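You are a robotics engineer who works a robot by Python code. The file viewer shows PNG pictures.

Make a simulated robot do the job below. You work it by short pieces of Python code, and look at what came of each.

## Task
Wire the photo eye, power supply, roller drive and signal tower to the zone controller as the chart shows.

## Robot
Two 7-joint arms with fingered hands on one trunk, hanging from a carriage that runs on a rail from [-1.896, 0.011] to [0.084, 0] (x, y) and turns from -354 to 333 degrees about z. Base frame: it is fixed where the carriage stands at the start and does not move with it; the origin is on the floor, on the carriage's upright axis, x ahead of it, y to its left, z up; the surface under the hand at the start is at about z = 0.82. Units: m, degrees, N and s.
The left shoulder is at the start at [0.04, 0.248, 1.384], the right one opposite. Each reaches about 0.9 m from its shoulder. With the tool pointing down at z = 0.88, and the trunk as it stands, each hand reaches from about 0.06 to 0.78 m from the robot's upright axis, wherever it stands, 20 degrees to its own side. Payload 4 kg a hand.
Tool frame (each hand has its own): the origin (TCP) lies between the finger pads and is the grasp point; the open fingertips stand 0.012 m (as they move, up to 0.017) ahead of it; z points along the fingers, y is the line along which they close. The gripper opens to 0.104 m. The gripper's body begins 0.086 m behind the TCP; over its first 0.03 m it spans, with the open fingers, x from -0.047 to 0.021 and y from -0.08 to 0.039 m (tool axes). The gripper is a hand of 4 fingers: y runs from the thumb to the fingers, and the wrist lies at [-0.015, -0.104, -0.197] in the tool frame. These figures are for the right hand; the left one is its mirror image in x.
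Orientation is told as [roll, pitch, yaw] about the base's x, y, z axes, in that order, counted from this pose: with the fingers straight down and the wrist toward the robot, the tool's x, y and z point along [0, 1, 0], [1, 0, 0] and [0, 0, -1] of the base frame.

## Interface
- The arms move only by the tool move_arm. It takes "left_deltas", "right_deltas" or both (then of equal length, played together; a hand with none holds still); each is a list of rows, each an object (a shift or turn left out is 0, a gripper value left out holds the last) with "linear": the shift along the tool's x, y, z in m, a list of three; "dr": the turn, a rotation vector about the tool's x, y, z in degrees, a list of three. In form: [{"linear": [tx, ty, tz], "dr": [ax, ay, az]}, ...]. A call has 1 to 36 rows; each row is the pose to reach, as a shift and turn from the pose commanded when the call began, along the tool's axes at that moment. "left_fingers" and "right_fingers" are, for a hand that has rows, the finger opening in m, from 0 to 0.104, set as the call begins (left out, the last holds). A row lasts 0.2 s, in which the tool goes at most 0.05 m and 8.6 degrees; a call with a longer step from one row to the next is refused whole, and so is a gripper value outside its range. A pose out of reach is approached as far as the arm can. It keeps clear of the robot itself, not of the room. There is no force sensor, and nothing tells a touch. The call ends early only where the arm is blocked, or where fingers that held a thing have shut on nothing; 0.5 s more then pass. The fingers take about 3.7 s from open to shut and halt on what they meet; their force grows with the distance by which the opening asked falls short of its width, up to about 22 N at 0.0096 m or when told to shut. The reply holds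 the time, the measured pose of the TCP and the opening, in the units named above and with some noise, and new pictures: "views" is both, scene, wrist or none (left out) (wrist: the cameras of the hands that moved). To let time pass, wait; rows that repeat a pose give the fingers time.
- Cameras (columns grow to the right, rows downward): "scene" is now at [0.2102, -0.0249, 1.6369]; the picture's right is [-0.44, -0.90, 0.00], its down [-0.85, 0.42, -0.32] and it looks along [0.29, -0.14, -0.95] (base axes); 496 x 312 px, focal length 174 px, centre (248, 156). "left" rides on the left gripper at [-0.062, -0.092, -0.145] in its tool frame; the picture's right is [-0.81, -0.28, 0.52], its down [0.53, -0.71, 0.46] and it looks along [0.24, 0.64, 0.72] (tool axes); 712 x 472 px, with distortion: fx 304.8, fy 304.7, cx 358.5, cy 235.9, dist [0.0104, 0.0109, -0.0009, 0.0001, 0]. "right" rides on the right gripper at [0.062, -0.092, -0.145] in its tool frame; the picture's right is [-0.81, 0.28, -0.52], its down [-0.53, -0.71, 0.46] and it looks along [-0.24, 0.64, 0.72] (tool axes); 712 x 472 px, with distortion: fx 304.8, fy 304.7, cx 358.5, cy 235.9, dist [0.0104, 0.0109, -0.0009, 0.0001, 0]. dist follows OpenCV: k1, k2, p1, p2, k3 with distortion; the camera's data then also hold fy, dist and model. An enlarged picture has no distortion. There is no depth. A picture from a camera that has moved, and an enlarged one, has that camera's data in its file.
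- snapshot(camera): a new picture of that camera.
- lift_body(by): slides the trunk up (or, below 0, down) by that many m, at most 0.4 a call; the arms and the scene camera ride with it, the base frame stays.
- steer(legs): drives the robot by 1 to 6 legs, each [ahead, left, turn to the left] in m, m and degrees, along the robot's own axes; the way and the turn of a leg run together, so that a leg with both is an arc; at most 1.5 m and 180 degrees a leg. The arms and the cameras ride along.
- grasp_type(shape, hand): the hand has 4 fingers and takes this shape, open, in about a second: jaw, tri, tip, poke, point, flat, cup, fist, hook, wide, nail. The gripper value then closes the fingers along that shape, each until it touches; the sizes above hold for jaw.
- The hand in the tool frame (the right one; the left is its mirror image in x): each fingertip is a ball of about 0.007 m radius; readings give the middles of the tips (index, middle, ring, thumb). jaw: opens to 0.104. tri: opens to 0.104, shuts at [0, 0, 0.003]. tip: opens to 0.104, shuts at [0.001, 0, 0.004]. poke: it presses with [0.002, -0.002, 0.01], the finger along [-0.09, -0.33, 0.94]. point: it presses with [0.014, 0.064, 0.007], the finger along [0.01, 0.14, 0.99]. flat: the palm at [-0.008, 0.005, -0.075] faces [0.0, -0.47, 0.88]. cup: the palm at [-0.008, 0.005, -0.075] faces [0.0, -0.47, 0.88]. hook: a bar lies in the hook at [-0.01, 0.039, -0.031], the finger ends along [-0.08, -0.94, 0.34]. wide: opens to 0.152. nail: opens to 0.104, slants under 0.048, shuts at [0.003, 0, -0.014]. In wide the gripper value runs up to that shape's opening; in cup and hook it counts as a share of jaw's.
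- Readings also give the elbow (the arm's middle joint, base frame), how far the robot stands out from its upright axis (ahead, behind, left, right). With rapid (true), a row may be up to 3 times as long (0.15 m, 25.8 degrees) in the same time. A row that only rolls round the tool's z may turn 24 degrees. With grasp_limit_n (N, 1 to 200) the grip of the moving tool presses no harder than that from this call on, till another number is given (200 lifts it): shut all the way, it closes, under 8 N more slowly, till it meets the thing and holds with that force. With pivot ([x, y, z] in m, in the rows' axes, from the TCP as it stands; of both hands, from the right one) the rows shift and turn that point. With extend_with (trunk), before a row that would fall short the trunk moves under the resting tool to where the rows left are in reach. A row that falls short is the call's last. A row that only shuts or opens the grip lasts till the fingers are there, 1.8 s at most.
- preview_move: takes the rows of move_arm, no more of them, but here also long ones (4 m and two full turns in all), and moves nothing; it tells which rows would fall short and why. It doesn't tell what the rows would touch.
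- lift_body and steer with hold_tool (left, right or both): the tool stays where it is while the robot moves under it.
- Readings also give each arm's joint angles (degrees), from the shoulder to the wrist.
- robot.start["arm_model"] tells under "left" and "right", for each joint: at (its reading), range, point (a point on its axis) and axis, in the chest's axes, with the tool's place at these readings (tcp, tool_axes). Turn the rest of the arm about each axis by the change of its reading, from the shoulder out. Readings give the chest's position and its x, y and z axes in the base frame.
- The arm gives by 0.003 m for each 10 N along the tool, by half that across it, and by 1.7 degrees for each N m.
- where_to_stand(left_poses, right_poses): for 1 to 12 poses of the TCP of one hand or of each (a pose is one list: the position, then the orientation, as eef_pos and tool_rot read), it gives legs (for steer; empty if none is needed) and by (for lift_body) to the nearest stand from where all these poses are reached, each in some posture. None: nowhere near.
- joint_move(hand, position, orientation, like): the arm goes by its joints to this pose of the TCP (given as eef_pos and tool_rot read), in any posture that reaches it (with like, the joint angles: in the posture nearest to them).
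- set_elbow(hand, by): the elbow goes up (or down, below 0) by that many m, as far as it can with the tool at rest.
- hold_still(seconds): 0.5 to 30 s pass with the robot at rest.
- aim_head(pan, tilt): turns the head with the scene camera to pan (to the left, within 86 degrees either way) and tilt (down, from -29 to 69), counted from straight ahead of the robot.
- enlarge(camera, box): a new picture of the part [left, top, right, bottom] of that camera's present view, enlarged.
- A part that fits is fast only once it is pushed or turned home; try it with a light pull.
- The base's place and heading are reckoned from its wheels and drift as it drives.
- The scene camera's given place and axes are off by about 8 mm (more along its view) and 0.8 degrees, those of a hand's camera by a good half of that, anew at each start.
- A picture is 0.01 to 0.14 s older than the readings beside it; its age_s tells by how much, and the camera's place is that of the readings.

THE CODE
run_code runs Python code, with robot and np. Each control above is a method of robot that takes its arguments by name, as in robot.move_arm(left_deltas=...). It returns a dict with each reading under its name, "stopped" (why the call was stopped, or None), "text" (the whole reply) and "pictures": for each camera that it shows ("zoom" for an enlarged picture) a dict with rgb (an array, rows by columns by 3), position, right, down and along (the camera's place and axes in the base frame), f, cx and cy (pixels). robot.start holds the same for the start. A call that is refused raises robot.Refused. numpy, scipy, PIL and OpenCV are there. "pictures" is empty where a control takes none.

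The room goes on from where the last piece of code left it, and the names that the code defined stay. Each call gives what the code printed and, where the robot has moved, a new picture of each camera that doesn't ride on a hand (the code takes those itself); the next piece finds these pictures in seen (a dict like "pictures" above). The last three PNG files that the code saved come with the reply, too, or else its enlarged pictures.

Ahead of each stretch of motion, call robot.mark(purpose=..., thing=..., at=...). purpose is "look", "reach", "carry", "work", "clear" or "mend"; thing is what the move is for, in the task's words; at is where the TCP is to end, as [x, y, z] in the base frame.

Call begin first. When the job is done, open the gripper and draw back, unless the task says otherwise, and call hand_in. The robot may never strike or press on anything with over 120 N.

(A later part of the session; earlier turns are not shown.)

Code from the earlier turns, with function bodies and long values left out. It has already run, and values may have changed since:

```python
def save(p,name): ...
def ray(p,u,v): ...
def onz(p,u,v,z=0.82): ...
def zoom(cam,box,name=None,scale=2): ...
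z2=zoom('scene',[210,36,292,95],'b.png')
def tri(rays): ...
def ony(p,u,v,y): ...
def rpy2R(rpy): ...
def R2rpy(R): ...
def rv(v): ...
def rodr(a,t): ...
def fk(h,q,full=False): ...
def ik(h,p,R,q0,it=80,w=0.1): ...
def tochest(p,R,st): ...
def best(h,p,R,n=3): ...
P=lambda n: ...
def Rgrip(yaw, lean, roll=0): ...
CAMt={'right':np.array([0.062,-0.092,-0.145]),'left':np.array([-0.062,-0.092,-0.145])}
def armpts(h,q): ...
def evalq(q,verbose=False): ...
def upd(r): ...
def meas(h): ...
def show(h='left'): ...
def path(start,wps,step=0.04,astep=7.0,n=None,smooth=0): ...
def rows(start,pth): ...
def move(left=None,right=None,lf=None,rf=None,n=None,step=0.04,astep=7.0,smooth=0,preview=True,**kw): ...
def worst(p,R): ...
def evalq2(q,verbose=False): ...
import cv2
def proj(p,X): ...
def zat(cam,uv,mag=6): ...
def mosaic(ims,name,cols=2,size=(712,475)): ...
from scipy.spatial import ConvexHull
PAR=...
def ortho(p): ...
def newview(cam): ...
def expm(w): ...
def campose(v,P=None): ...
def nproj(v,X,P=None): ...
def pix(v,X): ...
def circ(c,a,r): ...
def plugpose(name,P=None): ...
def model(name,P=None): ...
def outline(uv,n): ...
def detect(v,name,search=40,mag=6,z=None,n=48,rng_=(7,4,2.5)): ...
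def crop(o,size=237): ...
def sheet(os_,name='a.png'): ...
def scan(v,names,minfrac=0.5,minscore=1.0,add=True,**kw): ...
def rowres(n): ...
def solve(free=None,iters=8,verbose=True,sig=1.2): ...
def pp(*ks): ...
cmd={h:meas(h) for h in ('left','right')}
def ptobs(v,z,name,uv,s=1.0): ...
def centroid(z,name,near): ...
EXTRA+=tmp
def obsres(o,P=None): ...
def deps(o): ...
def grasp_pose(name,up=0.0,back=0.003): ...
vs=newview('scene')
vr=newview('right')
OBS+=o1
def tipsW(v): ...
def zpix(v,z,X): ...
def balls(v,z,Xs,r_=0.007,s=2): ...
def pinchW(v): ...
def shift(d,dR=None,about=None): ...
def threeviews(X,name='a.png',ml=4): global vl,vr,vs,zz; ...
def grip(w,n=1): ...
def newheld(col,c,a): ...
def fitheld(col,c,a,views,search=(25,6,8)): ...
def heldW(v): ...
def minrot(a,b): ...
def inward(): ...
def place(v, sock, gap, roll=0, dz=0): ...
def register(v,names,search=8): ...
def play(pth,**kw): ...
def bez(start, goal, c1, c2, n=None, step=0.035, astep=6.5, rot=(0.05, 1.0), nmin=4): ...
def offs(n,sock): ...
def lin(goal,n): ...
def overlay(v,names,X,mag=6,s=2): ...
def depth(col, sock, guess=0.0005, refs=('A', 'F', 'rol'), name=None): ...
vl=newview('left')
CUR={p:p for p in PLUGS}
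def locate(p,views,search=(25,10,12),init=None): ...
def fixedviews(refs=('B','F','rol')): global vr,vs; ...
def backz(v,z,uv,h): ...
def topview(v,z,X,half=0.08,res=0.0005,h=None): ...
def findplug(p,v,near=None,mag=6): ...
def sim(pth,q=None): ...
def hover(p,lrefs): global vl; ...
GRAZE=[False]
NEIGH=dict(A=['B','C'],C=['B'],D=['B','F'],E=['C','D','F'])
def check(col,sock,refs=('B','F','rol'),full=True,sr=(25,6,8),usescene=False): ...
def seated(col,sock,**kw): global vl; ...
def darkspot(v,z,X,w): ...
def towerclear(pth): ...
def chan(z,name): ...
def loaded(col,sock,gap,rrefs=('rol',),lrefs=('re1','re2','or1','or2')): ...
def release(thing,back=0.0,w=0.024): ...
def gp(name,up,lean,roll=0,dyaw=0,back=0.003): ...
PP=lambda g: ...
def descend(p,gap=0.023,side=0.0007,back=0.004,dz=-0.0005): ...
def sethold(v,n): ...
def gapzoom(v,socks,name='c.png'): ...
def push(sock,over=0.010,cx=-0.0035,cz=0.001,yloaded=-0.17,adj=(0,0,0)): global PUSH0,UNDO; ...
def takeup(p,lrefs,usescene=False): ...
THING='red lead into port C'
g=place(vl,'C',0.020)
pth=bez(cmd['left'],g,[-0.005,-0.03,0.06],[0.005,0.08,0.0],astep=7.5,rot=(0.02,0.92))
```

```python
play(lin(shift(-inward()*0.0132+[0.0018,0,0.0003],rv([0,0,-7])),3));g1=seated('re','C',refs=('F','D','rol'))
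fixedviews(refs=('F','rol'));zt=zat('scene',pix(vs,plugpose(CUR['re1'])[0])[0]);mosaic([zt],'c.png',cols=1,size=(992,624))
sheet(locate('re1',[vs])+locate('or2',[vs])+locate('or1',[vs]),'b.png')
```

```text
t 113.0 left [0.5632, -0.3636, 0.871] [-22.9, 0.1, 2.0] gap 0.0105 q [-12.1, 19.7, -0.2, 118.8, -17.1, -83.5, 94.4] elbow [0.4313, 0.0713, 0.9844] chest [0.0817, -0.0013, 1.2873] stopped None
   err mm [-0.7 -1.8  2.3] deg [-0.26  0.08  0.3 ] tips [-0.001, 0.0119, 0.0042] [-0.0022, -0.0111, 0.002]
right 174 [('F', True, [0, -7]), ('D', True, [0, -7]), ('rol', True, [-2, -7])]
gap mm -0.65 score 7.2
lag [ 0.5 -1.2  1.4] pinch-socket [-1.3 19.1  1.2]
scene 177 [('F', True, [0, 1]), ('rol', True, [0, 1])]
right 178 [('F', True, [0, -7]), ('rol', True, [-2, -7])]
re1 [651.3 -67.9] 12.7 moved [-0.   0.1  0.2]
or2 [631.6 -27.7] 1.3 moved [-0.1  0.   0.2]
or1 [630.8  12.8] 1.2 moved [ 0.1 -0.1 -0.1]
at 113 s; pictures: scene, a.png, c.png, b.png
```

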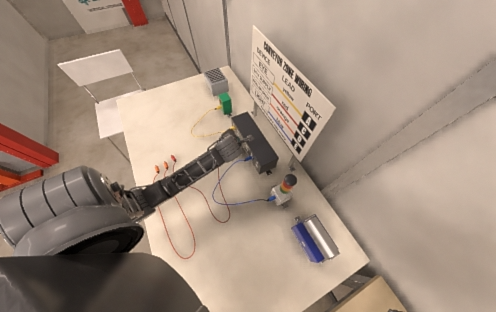

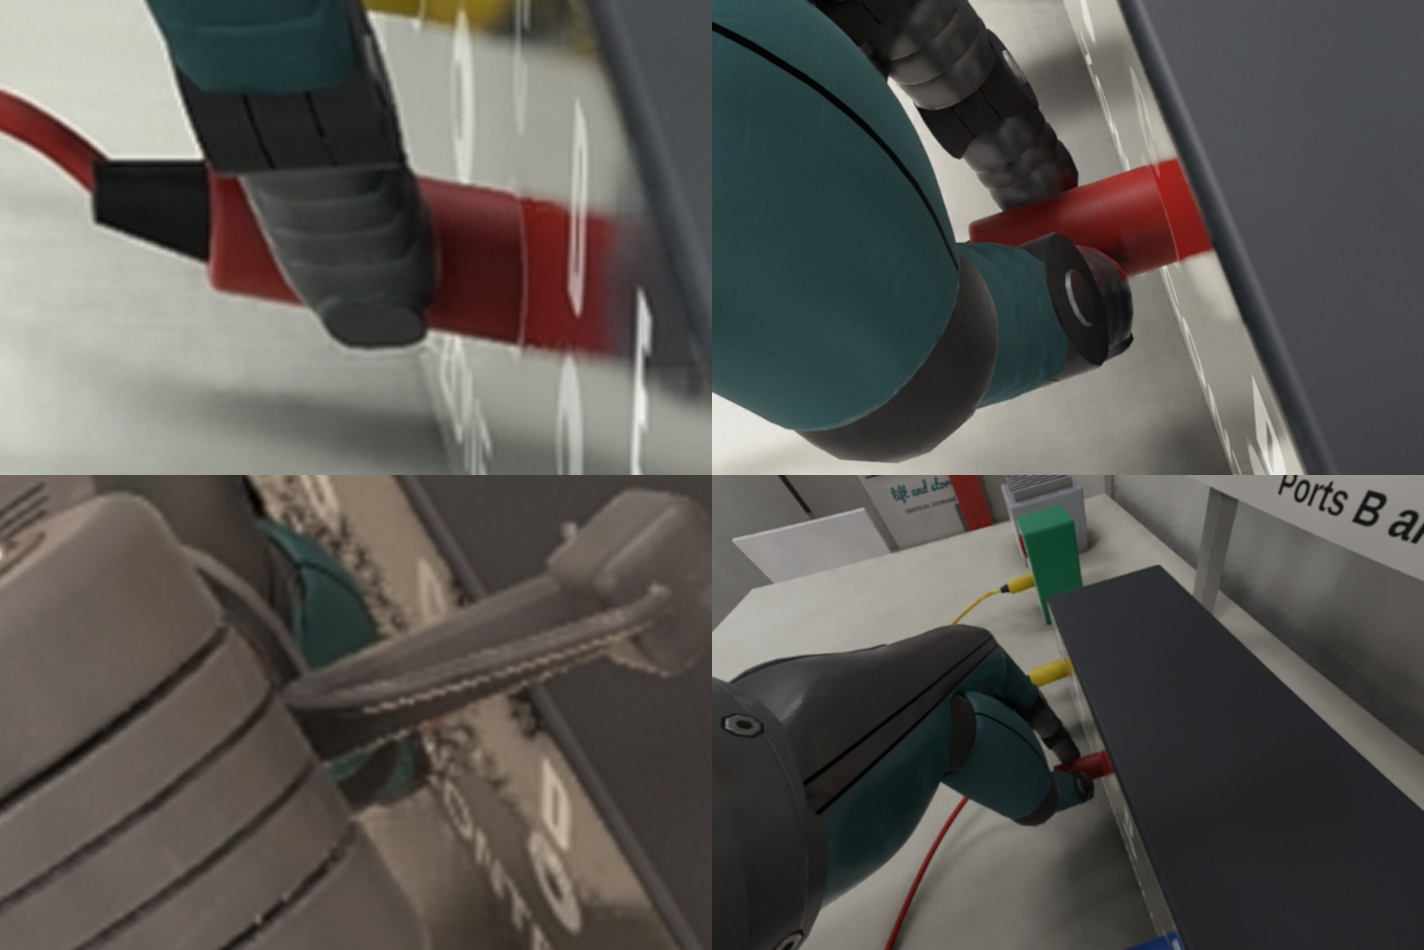

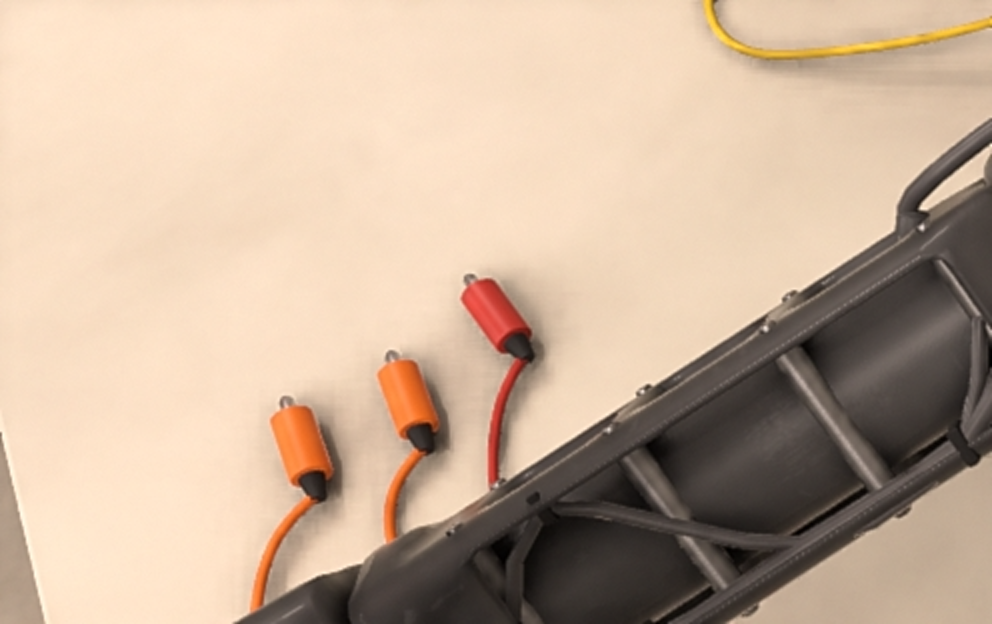

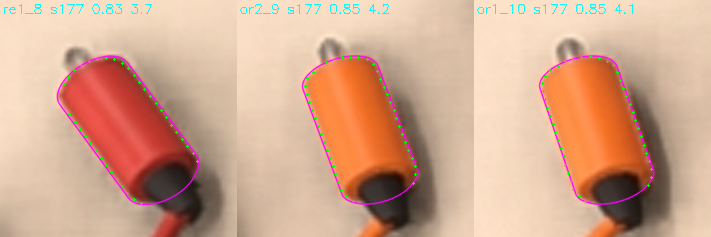

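```python
play(lin(shift(-inward()*0.002),1));g1=seated('re','C',refs=('F','D','rol'));assert g1<0.0002
g=grasp_pose(CUR['re1'],0.03)
pth=bez(cmd['left'],g,[0,0.03,0.10],[0,-0.03,0.03],rot=(0.15,1),astep=7.5);sim(pth)
t=robot.preview_move(left_deltas=rows(cmd['left'],pth+[grasp_pose(CUR['re1'],-0.002,0.005)]))['text'];print(t)
if t.startswith('every'):
    release('red lead at port C')
    robot.mark(purpose='reach',thing='red lead, second plug',at=grasp_pose(CUR['re1'])[0].round(3).tolist())
    play(pth)
    hover('re1',['or1','or2'])
    g1,i1=depth('re','C',refs=('D','F','rol'));mosaic([vl['pic'],i1],'a.png')
```

```text
t 113.4 left [0.5641, -0.3629, 0.8702] [-22.8, 0.2, 1.9] gap 0.0105 q [-12.3, 19.8, -0.1, 119.0, -16.9, -83.5, 94.3] elbow [0.4306, 0.0685, 0.9829] chest [0.0816, -0.0017, 1.2873] stopped None
   err mm [ 0.1 -3.1  1.5] deg [-0.16  0.18  0.2 ] tips [-0.0021, 0.0122, 0.0041] [-0.0022, -0.0112, 0.0031]
right 179 [('F', True, [0, -7]), ('D', True, [0, -7]), ('rol', True, [-1, -7])]
gap mm -0.65 score 7.6
lag [ 1.2 -2.7  1.5] pinch-socket [-0.6 19.6  1.3]
sim q [  -1.  -14.   45.  117.  -55. -111.  125.] err 0.0000 margin 3 elbow z 0.965
every row is in reach
left fingertips at the last pose, as now bent (base frame): [[0.645, -0.057, 0.828], [0.615, -0.079, 0.881], [0.597, -0.085, 0.881], [0.65, -0.08, 0.829]]
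t 114.8 left [0.5636, -0.3604, 0.8699] [-22.7, 0.0, 2.0] gap 0.0245 q [-12.6, 19.8, 0.1, 119.2, -16.9, -83.6, 94.3] elbow [0.4302, 0.0739, 0.9822] chest [0.0817, -0.0011, 1.2873] stopped None
[[0.0005, 0.0195, 0.0033], [0.0089, -0.004, -0.0483], [0.0252, -0.0067, -0.0557], [0.0008, -0.0202, 0.0029]]
t 119.3 left [0.6464, -0.0692, 0.863] [-24.1, 0.1, 102.7] gap 0.0244 q [-4.5, -10.0, 40.7, 116.6, -50.3, -115.2, 128.8] elbow [0.2943, 0.0083, 0.966] chest [0.0809, -0.0005, 1.2903] stopped None
   err mm [-0.3 -0.8  1.8] deg [-0.08 -0.12 -0.  ] tips [0.0005, 0.0195, 0.0033] [0.0008, -0.0202, 0.0029]
scene 183 [('B', True, [0, 1]), ('F', True, [0, 0]), ('rol', True, [-1, -1])]
right 184 [('B', True, [0, -7]), ('F', True, [0, -7]), ('rol', True, [-1, -7])]
left 182 [('or1_10', np.False_, [-6, 5]), ('or2_9', np.False_, [-3, 6])]
re1 [650.7 -68.7] 12.6 moved [-0.5 -0.8 -0.1]
pinch-plug in plug axes mm [-5.2 -0.3 30.1] [ 0.   0.1  0.2 -0.1  0.  -0. ]
right 185 [('D', True, [0, -7]), ('F', True, [0, -7]), ('rol', True, [-1, -7])]
gap mm -0.30 score 17.5
at 119 s; pictures: scene, b.png, a.png
```

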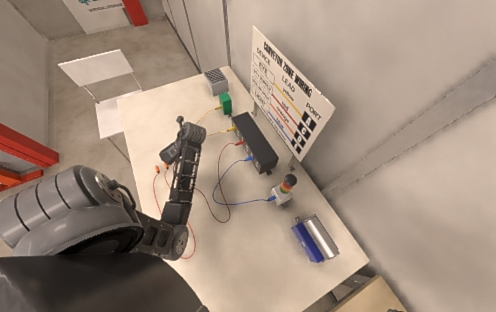

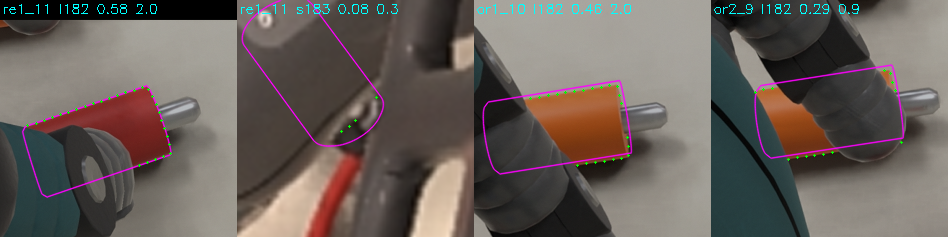

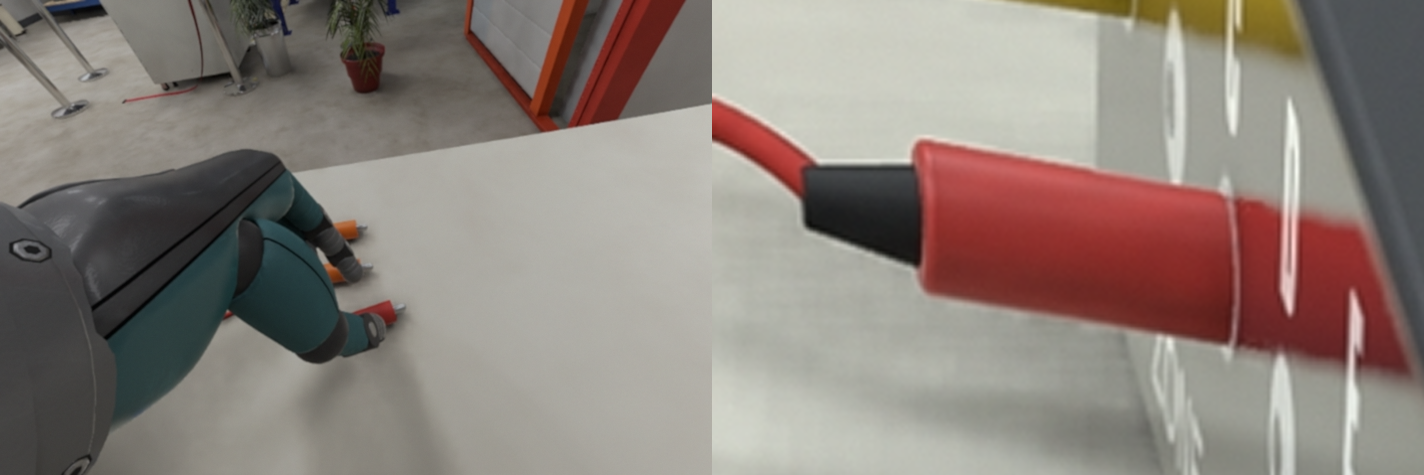

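```python
descend('re1',side=0.0005,dz=-0.0008);takeup('re1',['or1','or2'])
for roll in (10,15,20,25,30):
    g=place(vl,'psu',0.022,roll=roll);pth=bez(cmd['left'],g,[0.05,0,0.12],[-0.03,0.13,0.03],astep=7.5,rot=(0.02,0.92))
    e=place(vl,'psu',-0.014,roll=roll);up=np.cross(inward(),e[1][:,1]);e=(e[0],rv(up*7)@e[1]);e0=place(vl,'psu',0.01,roll=roll);e0=(e0[0],rv(-up*7)@e0[1])
    print(roll,len(pth),R2rpy(g[1]).round(1),'cam',(e[0]+e[1]@CAMt['left']).round(3),robot.preview_move(left_deltas=rows(cmd['left'],pth+[e0,e]))['text'].split('\n')[0]);sim(pth+[e0,e])
print(onz(z2,573/2,425/2,0.93))
```

```text
descend [  1.    1.1 -30.9]
t 120.6 left [0.6479, -0.0681, 0.834] [-23.9, 0.0, 102.7] gap 0.0244 q [-8.4, -6.7, 37.8, 112.6, -43.7, -114.8, 135.8] elbow [0.3102, 0.0322, 0.9655] chest [0.0811, -0.0005, 1.2899] stopped None
   err mm [ 0.2 -0.8  3.7] deg [-0.02  0.1   0.1 ] tips [0.0005, 0.0195, 0.0033] [0.0008, -0.0202, 0.0029]
t 122.1 left [0.6477, -0.068, 0.8338] [-23.9, -0.1, 102.7] gap 0.0101 q [-8.4, -6.8, 37.9, 112.6, -43.7, -114.8, 135.7] elbow [0.3102, 0.0322, 0.9655] chest [0.0811, -0.0004, 1.2898] stopped None
[[-0.0012, 0.0108, 0.0044], [0.0093, -0.0027, -0.0528], [0.0247, -0.007, -0.0608], [-0.0009, -0.0136, 0.0034]]
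left 186 [('or1_10', np.False_, [-9, -3]), ('or2_9', np.False_, [-10, -2])]
scene 187 [('B', True, [-1, 0]), ('F', True, [0, 1]), ('rol', True, [-1, 0])]
right 188 [('B', True, [0, -7]), ('F', True, [-1, -7]), ('rol', True, [-2, -7])]
reH31 [650.5 -69.  830.1] [11.2  0.7] +- [0.1 0.3 0.5] [0.7 1.1]
plug from pinch mm: ahead 3.9 side -0.9 below 0.7 axis [-0.914 -0.02   0.406]
10 19 [-24.2 -10.    0.6] cam [ 0.887 -0.389  1.008] every row is in reach
sim q [ 38.  39.  17.  28. -10. -31.  67.] err 0.0000 margin 1 elbow z 0.964
15 20 [-24.3 -15.    0.6] cam [ 0.875 -0.389  0.997] every row is in reach
sim q [ 34.  37.  19.  33. -19. -29.  73.] err 0.0000 margin 1 elbow z 0.964
20 20 [-24.4 -20.    0.6] cam [ 0.864 -0.389  0.986] every row is in reach
sim q [ 32.  35.  22.  35. -30. -26.  81.] err 0.0000 margin 1 elbow z 0.964
25 20 [-24.5 -25.    0.7] cam [ 0.854 -0.389  0.973] every row is in reach
sim q [ 31.  33.  24.  36. -45. -23.  91.] err 0.0000 margin 1 elbow z 0.964
30 20 [-24.6 -30.    0.7] cam [ 0.846 -0.389  0.959] every row is in reach
sim q [ 30.  31.  26.  35. -63. -21. 106.] err 0.0000 margin 1 elbow z 0.964
[ 0.78630369 -0.36857542  0.93      ]
at 122 s; pictures: scene, a.png, b.png
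```

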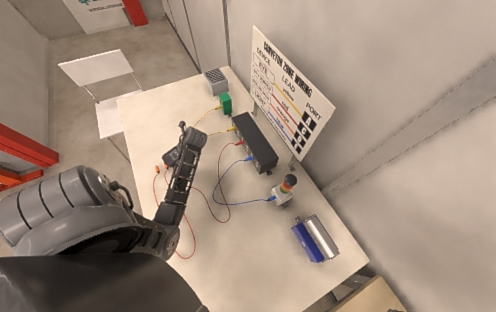

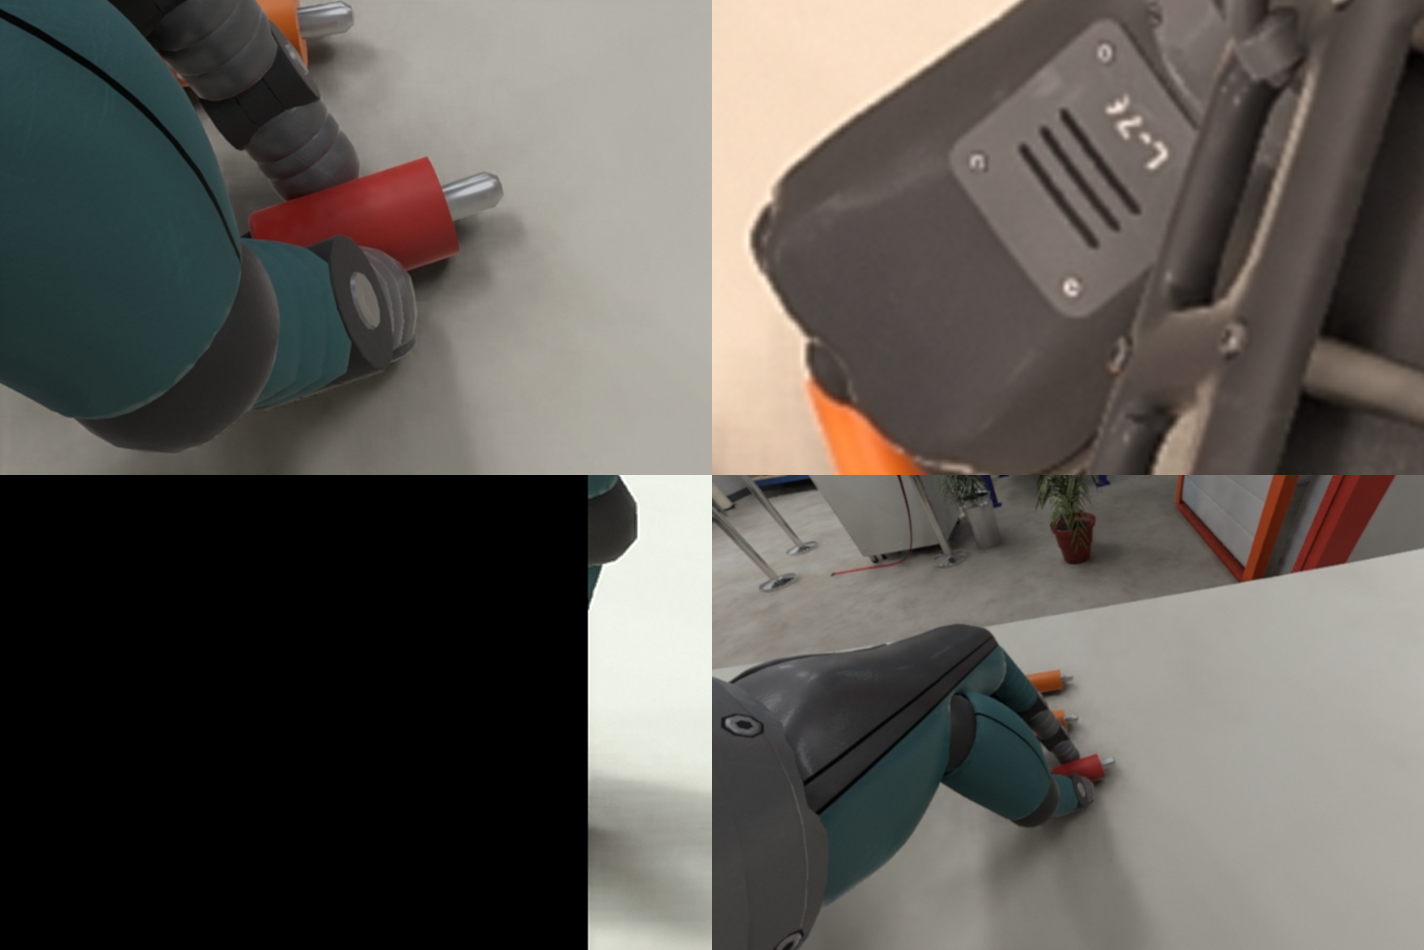

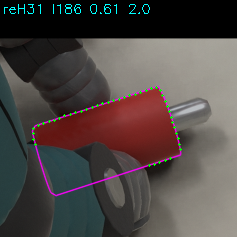

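```python
THING='red lead into the power supply'
g=place(vl,'psu',0.022,roll=13);pth=bez(cmd['left'],g,[0.10,0.0,0.12],[-0.02,0.16,0.03],astep=7.5,rot=(0.02,0.92),step=0.03);print(np.array([p for p,R in pth]).round(3)[::2])
robot.mark(purpose='carry',thing=THING,at=place(vl,'psu',0,roll=13)[0].round(3).tolist())
play(pth)
n=check('re','psu',refs=('B','F','D','rol'),usescene=True)
```

```text
[[ 0.654 -0.067  0.837]
 [ 0.687 -0.072  0.865]
 [ 0.733 -0.085  0.888]
 [ 0.781 -0.104  0.9  ]
 [ 0.828 -0.128  0.905]
 [ 0.872 -0.156  0.905]
 [ 0.914 -0.189  0.901]
 [ 0.95  -0.227  0.893]
 [ 0.98  -0.27   0.884]
 [ 1.    -0.318  0.874]
 [ 1.005 -0.343  0.869]]
t 126.9 left [1.0049, -0.3439, 0.8678] [-23.9, -12.8, 0.5] gap 0.0107 q [22.6, 45.3, 10.9, 41.7, 8.7, -30.4, 61.8] elbow [0.5851, -0.0511, 1.0941] chest [0.0804, -0.0005, 1.2893] stopped None
   err mm [-0.1 -0.6 -0.9] deg [ 0.33  0.2  -0.  ] tips [-0.0023, 0.0122, 0.0035] [-0.0007, -0.0124, 0.0041]
left 189 [('psu', True, [-2, 10])]
scene 190 [('B', True, [-1, 0]), ('F', True, [0, 1]), ('D', True, [0, 1]), ('rol', True, [-1, 0])]
right 191 [('B', True, [0, -7]), ('F', True, [-1, -7]), ('D', True, [0, -7]), ('rol', True, [-2, -7])]
reH32 [1006.8 -348.   864.7] [-92.1   0.4] +- [0.2 0.1 0.2] [0.7 0.7]
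plug from pinch mm: ahead 4.2 side -0.4 below 1.5 axis [-0.92  -0.044  0.39 ]
pin tip off-axis mm x 4.69 z -2.13; face gap 23.40; yaw -1.7 pitch 0.5
pinch [1006.9 -343.9  866.2] lag [1.8 1.1 0.1]
at 127 s; pictures: scene, a.png, b.png
```

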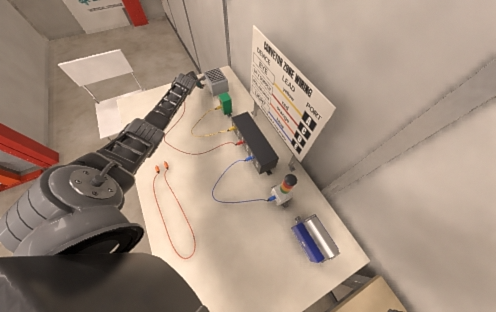

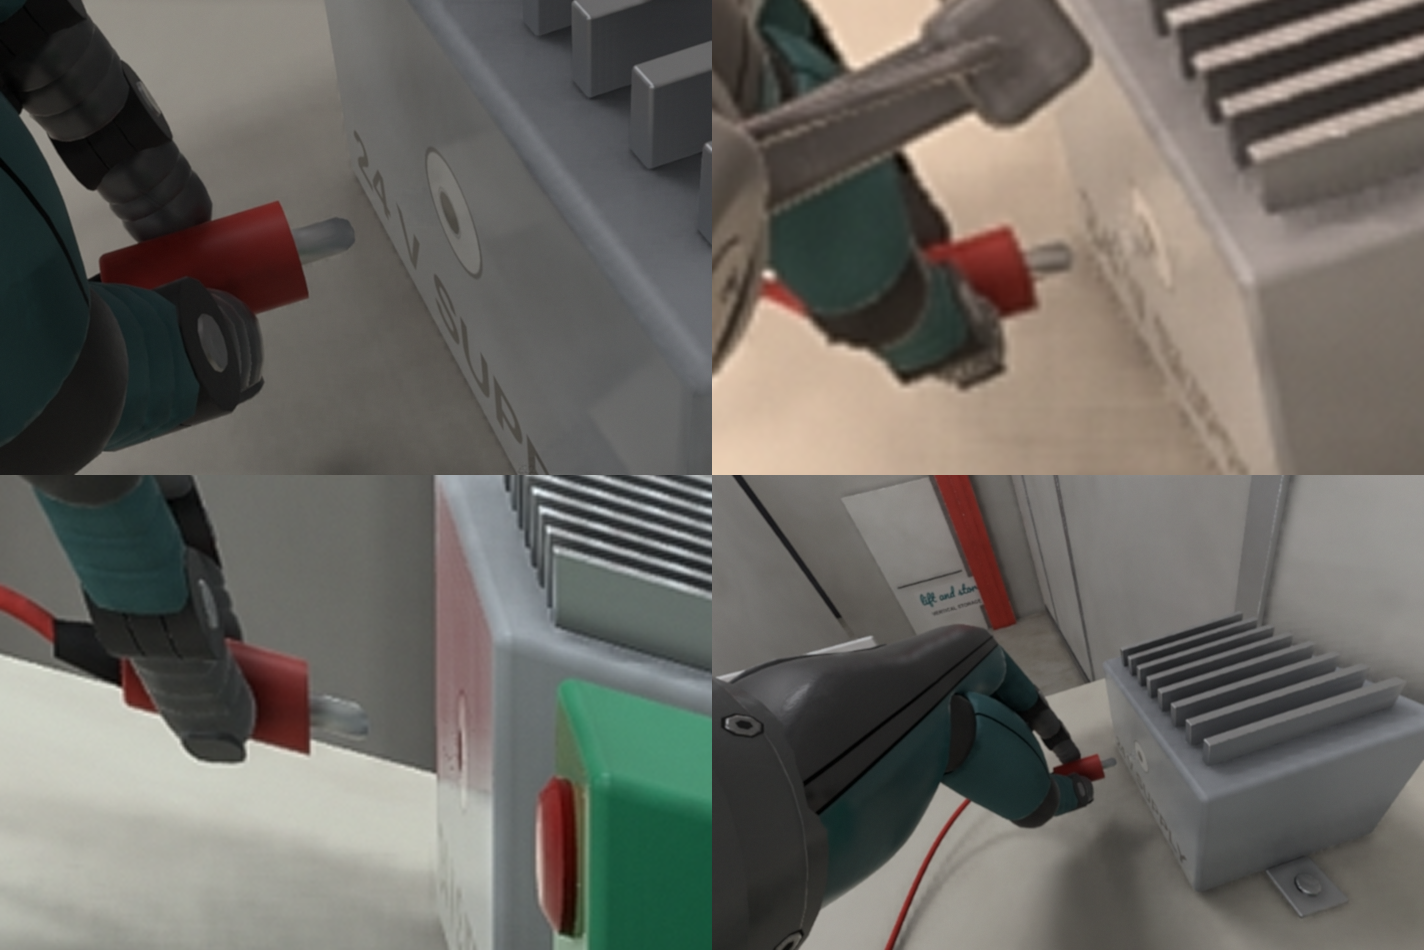

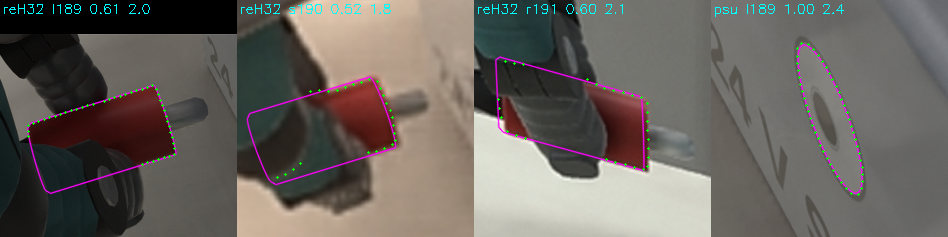

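```python
def cropoverlay(v,names,X,width=0.06,gain=1.0):
    z=zat(v['cam'],pix(v,X)[0]);cc=zpix(v,z,X)[0];k=712/(width*z['f']/((X-campose(v)[0])@campose(v)[1][:,2]));A=np.array([[k,0,356-k*cc[0]],[0,k,237-k*cc[1]]])
    im=cv2.warpAffine(np.asarray(z['rgb']).astype('uint8'),A,(712,475),flags=cv2.INTER_CUBIC);im=np.clip((im-im[200:270,330:380].mean())*gain+im[200:270,330:380].mean()*0.8,0,255).astype('uint8')
    for nm in names:
        uv=zpix(v,z,model(nm))*k+A[:,2];h=uv[ConvexHull(uv).vertices];cv2.polylines(im,[np.rint(h*16).astype(np.int32)],True,(0,0,255),1,cv2.LINE_AA,4)
    return im,z,A
i1,zA,A1=cropoverlay(vr,['psu',n],PAR['psu'],gain=2);i2,zB,A2=cropoverlay(vs,['psu',n],PAR['psu'],gain=2.5);mosaic([i1,i2],'a.png');pp('psu','v%d'%vl['id'])
```

```text
psu [1001.2 -385.4  867. ] +- [0.9 0.9 1.7]
v189 [ 0.3 -0.7  1.4  0.8  0.3  0.1] +- [0.3 0.3 0.4 1.4 1.3 1.4]
at 127 s; pictures: a.png
```

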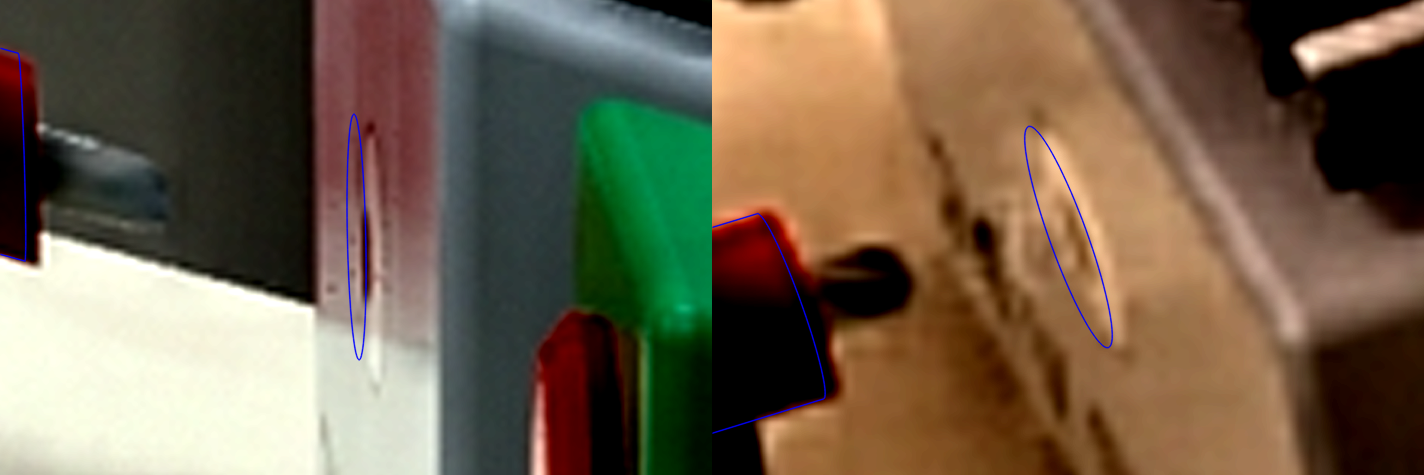

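```python
def inv(A,uv): return (np.array(uv,float)-A[:,2])/A[0,0]
ex=[ptobs(vr,zA,'psu',inv(A1,(373,258)),0.3),ptobs(vs,zB,'psu',inv(A2,(1080-712,235)),0.3)]
old=[o for o in OBS if o['name']=='psu'];OBS[:]=[o for o in OBS if o['name']!='psu']
GRAZE[0]=True;scan(vl,['psu'],search=10);GRAZE[0]=False
n,out=fitheld('re',*plugpose(n),[vl,vr])
EXTRA+=ex;solve(free=['psu',n,'v%d'%vl['id']],verbose=False,iters=15);del EXTRA[-2:]
pp('psu','v%d'%vl['id']);sethold(vl,n);offs(n,'psu');sheet(out,'c.png');OBS[:]=[o for o in OBS if o['v']<vl['id']]
play(lin(place(vl,'psu',0.0112),3))
n=check('re','psu',refs=('B','F','D','rol'))
```

```text
left 189 [('psu', True, [-2, 0])]
reH33 [1006.9 -348.1  864.6] [-92.2   0.6] +- [0.2 0.1 0.2] [0.7 0.7]
psu [1002.1 -386.8  865.6] +- [0.5 0.1 0.2]
v189 [ 0.9 -0.7  1.1  1.   1.4 -0.3] +- [0.3 0.3 0.5 1.4 1.3 1.4]
plug from pinch mm: ahead 4.2 side -0.4 below 1.5 axis [-0.92  -0.043  0.39 ]
pin tip off-axis mm x 3.38 z -0.70; face gap 23.87; yaw -1.7 pitch 0.5
t 128.1 left [1.0003, -0.3565, 0.8696] [-23.4, -13.0, 2.3] gap 0.0108 q [25.2, 43.6, 10.6, 41.1, 2.5, -32.2, 66.1] elbow [0.5796, -0.0631, 1.0927] chest [0.0802, -0.0005, 1.2892] stopped None
   err mm [-0.4 -0.5 -0. ] deg [0.31 0.03 0.21] tips [-0.002, 0.0109, 0.004] [-0.0013, -0.0127, 0.0028]
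left 192 [('psu', True, [-1, 11])]
scene 193 [('B', True, [0, 0]), ('F', True, [0, 0]), ('D', True, [0, 0]), ('rol', True, [-1, -1])]
right 194 [('B', True, [1, -7]), ('F', True, [0, -8]), ('D', True, [0, -8]), ('rol', True, [-1, -7])]
reH34 [1001.9 -362.6  866.1] [-89.    0.2] +- [0.2 0.1 0.2] [0.6 0.6]
plug from pinch mm: ahead 4.4 side -0.8 below 1.2 axis [-0.919 -0.023  0.394]
pin tip off-axis mm x 0.22 z 0.48; face gap 10.20; yaw 1.4 pitch 0.2
pinch [1002.2 -358.2  867.4] lag [ 1.4 -0.6  0.4]
at 128 s; pictures: scene, c.png, a.png, b.png
```

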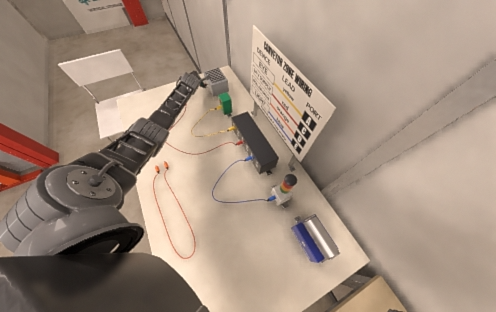

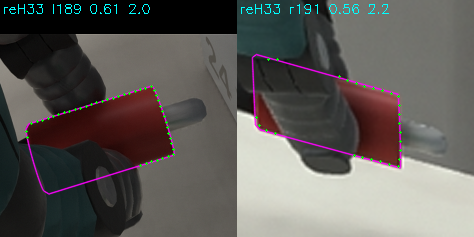

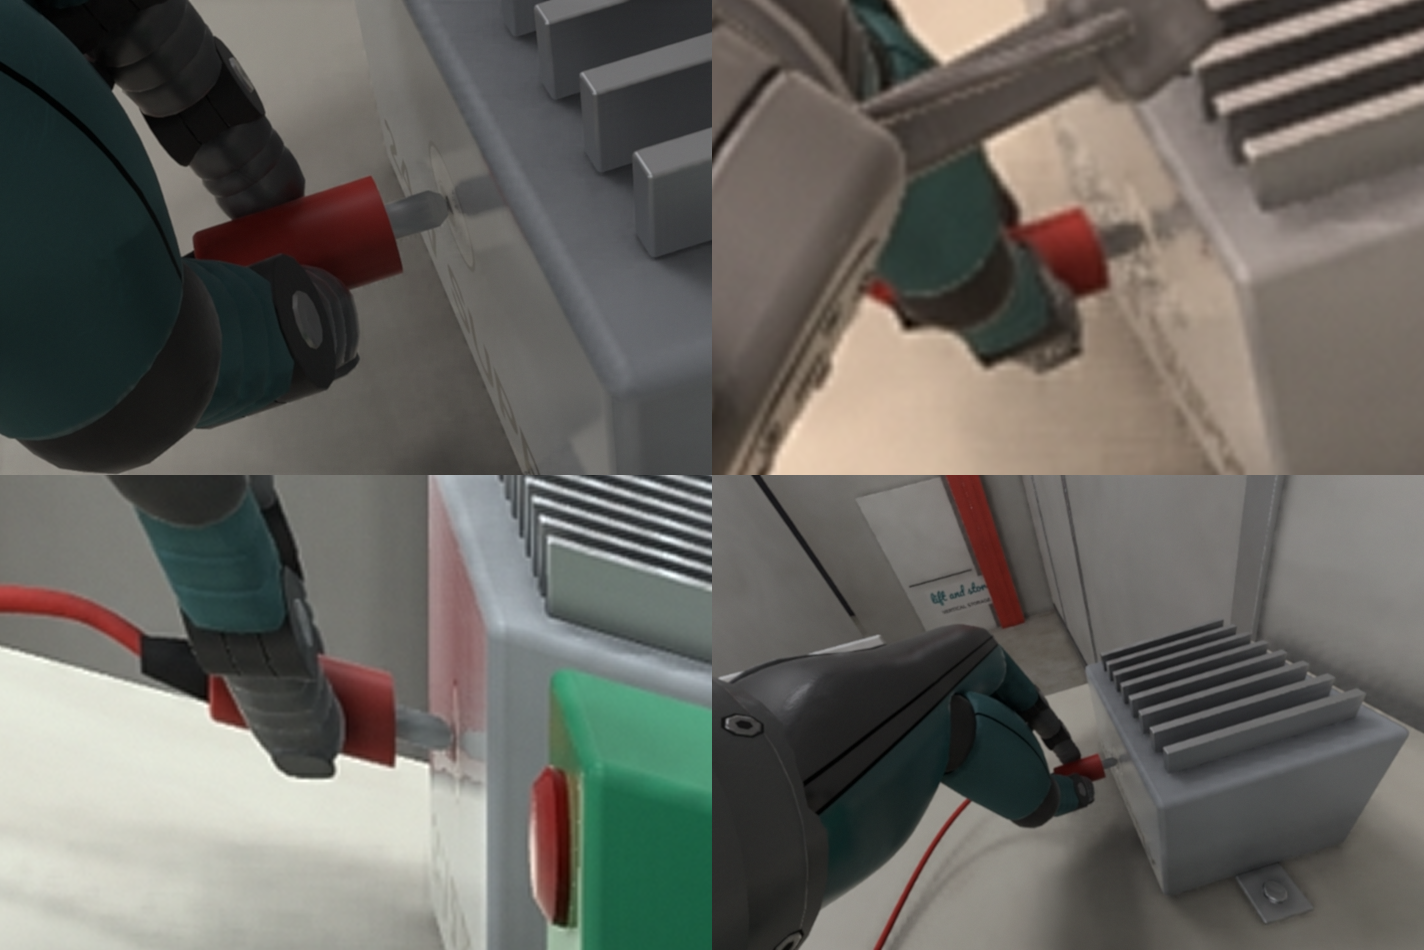

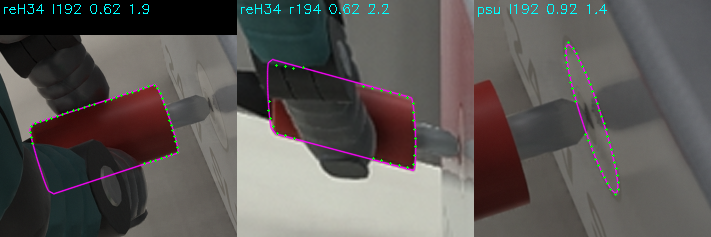

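```python
push('psu',over=0.0125,cx=-0.0022,cz=-0.0012,yloaded=-0.15);g1=seated('re','psu',refs=('B','F','D','rol'))
```

```text
t 130.5 left [1.0016, -0.3693, 0.8674] [-24.5, -12.6, 8.5] gap 0.0099 q [31.6, 40.8, 10.2, 35.9, -9.4, -34.1, 76.2] elbow [0.5745, -0.0885, 1.0992] chest [0.0808, 0.0008, 1.2897] stopped None
   err mm [ 3.   9.4 -0.6] deg [0.66 0.39 0.49] tips [-0.0016, 0.0129, 0.0041] [0.0049, -0.01, 0.0019]
right 195 [('B', True, [4, -8]), ('F', True, [3, -8]), ('D', True, [4, -8]), ('rol', True, [1, -8])]
gap mm 4.35 score 9.6
lag [ 2.8 10.6 -0.5] pinch-socket [-0.4 17.  -0.8]
at 131 s; pictures: scene, a.png
```

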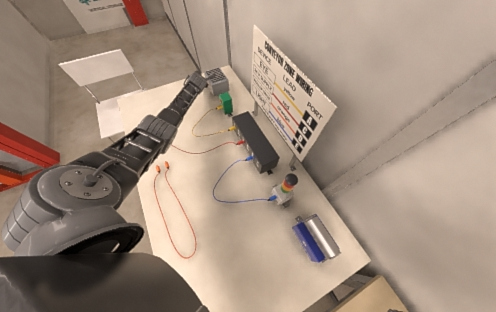

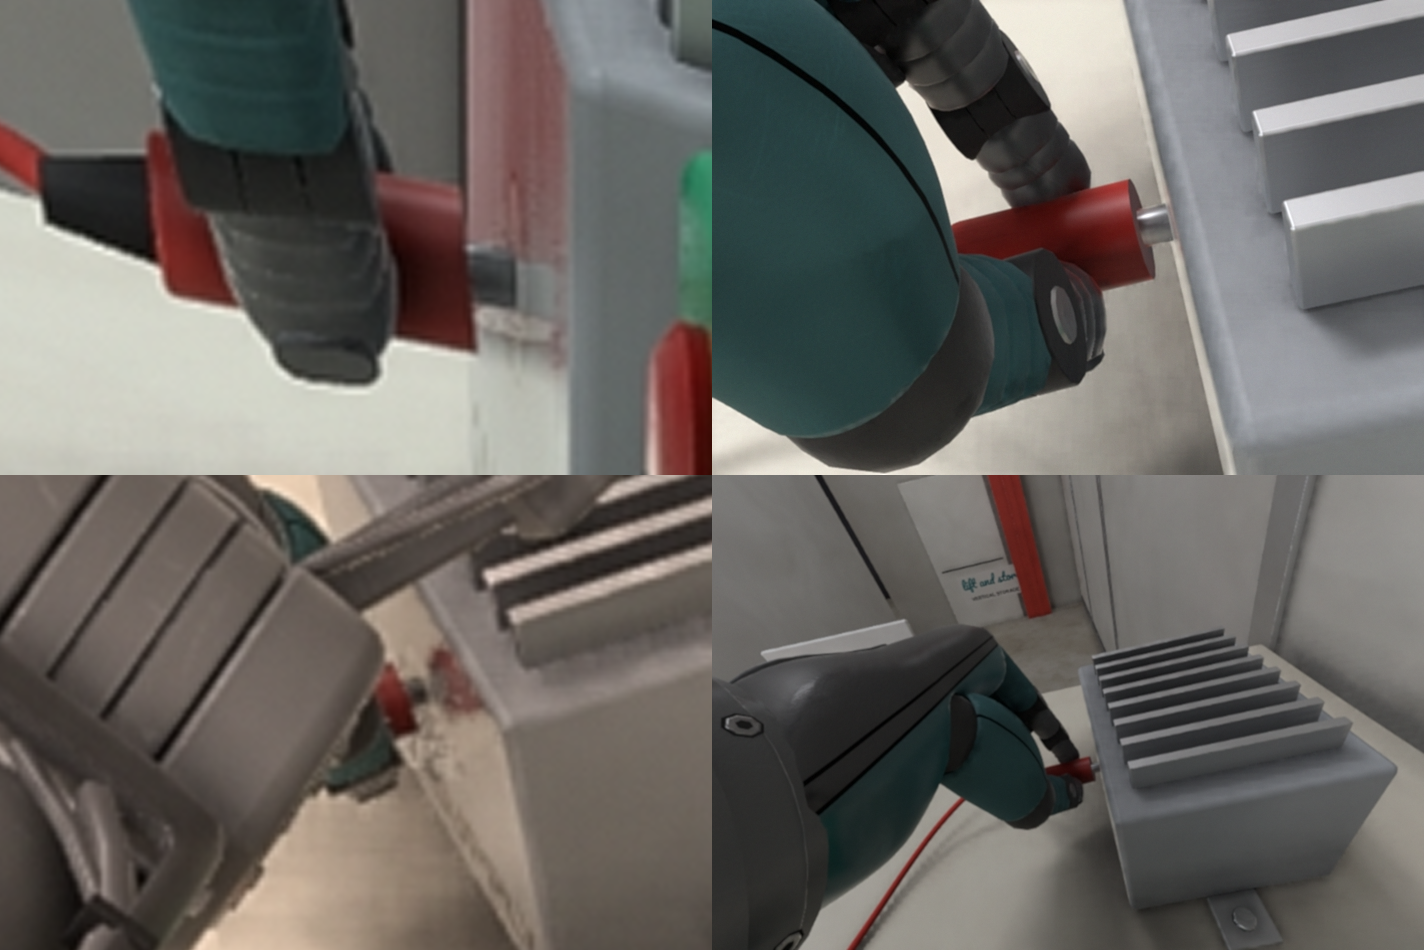

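```python
g1_=shift([-0.0005,0,0.0018]+inward()*0.0005);g2_=(g1_[0]+inward()*0.005,g1_[1])
play(lin(g1_,1)+path(g1_,[g2_],n=3));g1=seated('re','psu',refs=('B','F','D','rol'))
```

```text
t 131.8 left [1.0016, -0.3743, 0.8696] [-24.4, -12.8, 8.6] gap 0.0096 q [33.4, 40.6, 9.6, 34.3, -10.4, -34.0, 76.5] elbow [0.5746, -0.0968, 1.1016] chest [0.0808, 0.001, 1.2897] stopped None
   err mm [ 3.5  9.9 -0.2] deg [0.78 0.2  0.61] tips [-0.0016, 0.0129, 0.0041] [0.009, -0.0094, 0.0006]
right 198 [('B', True, [3, -8]), ('F', True, [2, -8]), ('D', True, [3, -8]), ('rol', True, [0, -8])]
gap mm 4.20 score 17.6
lag [ 4.1 12.6  0.8] pinch-socket [ 0.4 13.5  2.3]
at 132 s; pictures: scene, a.png
```

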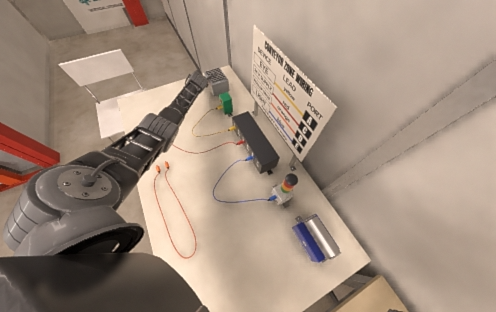

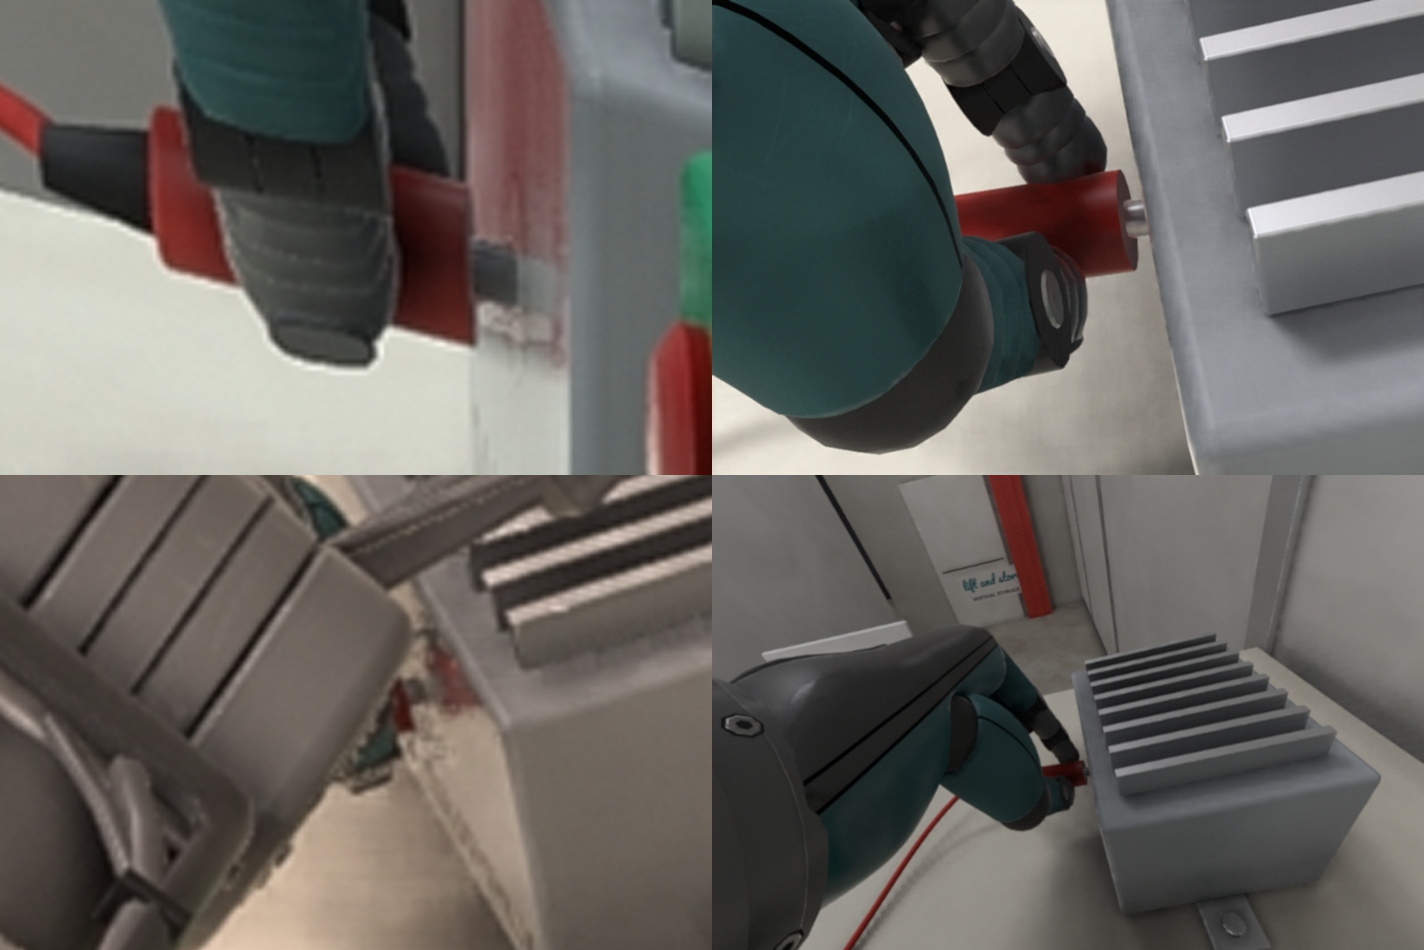

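```python
upv=np.cross(inward(),cmd['left'][1][:,1]);upv/=np.linalg.norm(upv)
g1_=shift([-0.0013,0,0.0002]+inward()*0.0008,rv(upv*8));print('cam',g1_[0]+g1_[1]@CAMt['left']+[0,0.011,0])
play(lin(g1_,3));g1=seated('re','psu',refs=('B','F','D','rol'))
```

```text
cam [ 0.87471387 -0.39862387  1.00363617]
t 132.9 left [1.0, -0.3755, 0.8717] [-26.5, -12.9, 16.8] gap 0.0091 q [35.2, 38.7, 9.6, 33.5, -20.8, -38.0, 89.6] elbow [0.5687, -0.1074, 1.1031] chest [0.0812, 0.0006, 1.2896] stopped None
   err mm [3.4 9.5 1.8] deg [ 0.61 -0.25  0.55] tips [-0.0016, 0.0129, 0.0041] [0.0104, -0.007, 0.0006]
right 201 [('B', True, [3, -8]), ('F', True, [2, -8]), ('D', True, [2, -8]), ('rol', True, [0, -8])]
gap mm 4.20 score 16.8
lag [ 5.9 10.1  0.7] pinch-socket [ 0.8 10.3  2.4]
at 133 s; pictures: scene, a.png
```

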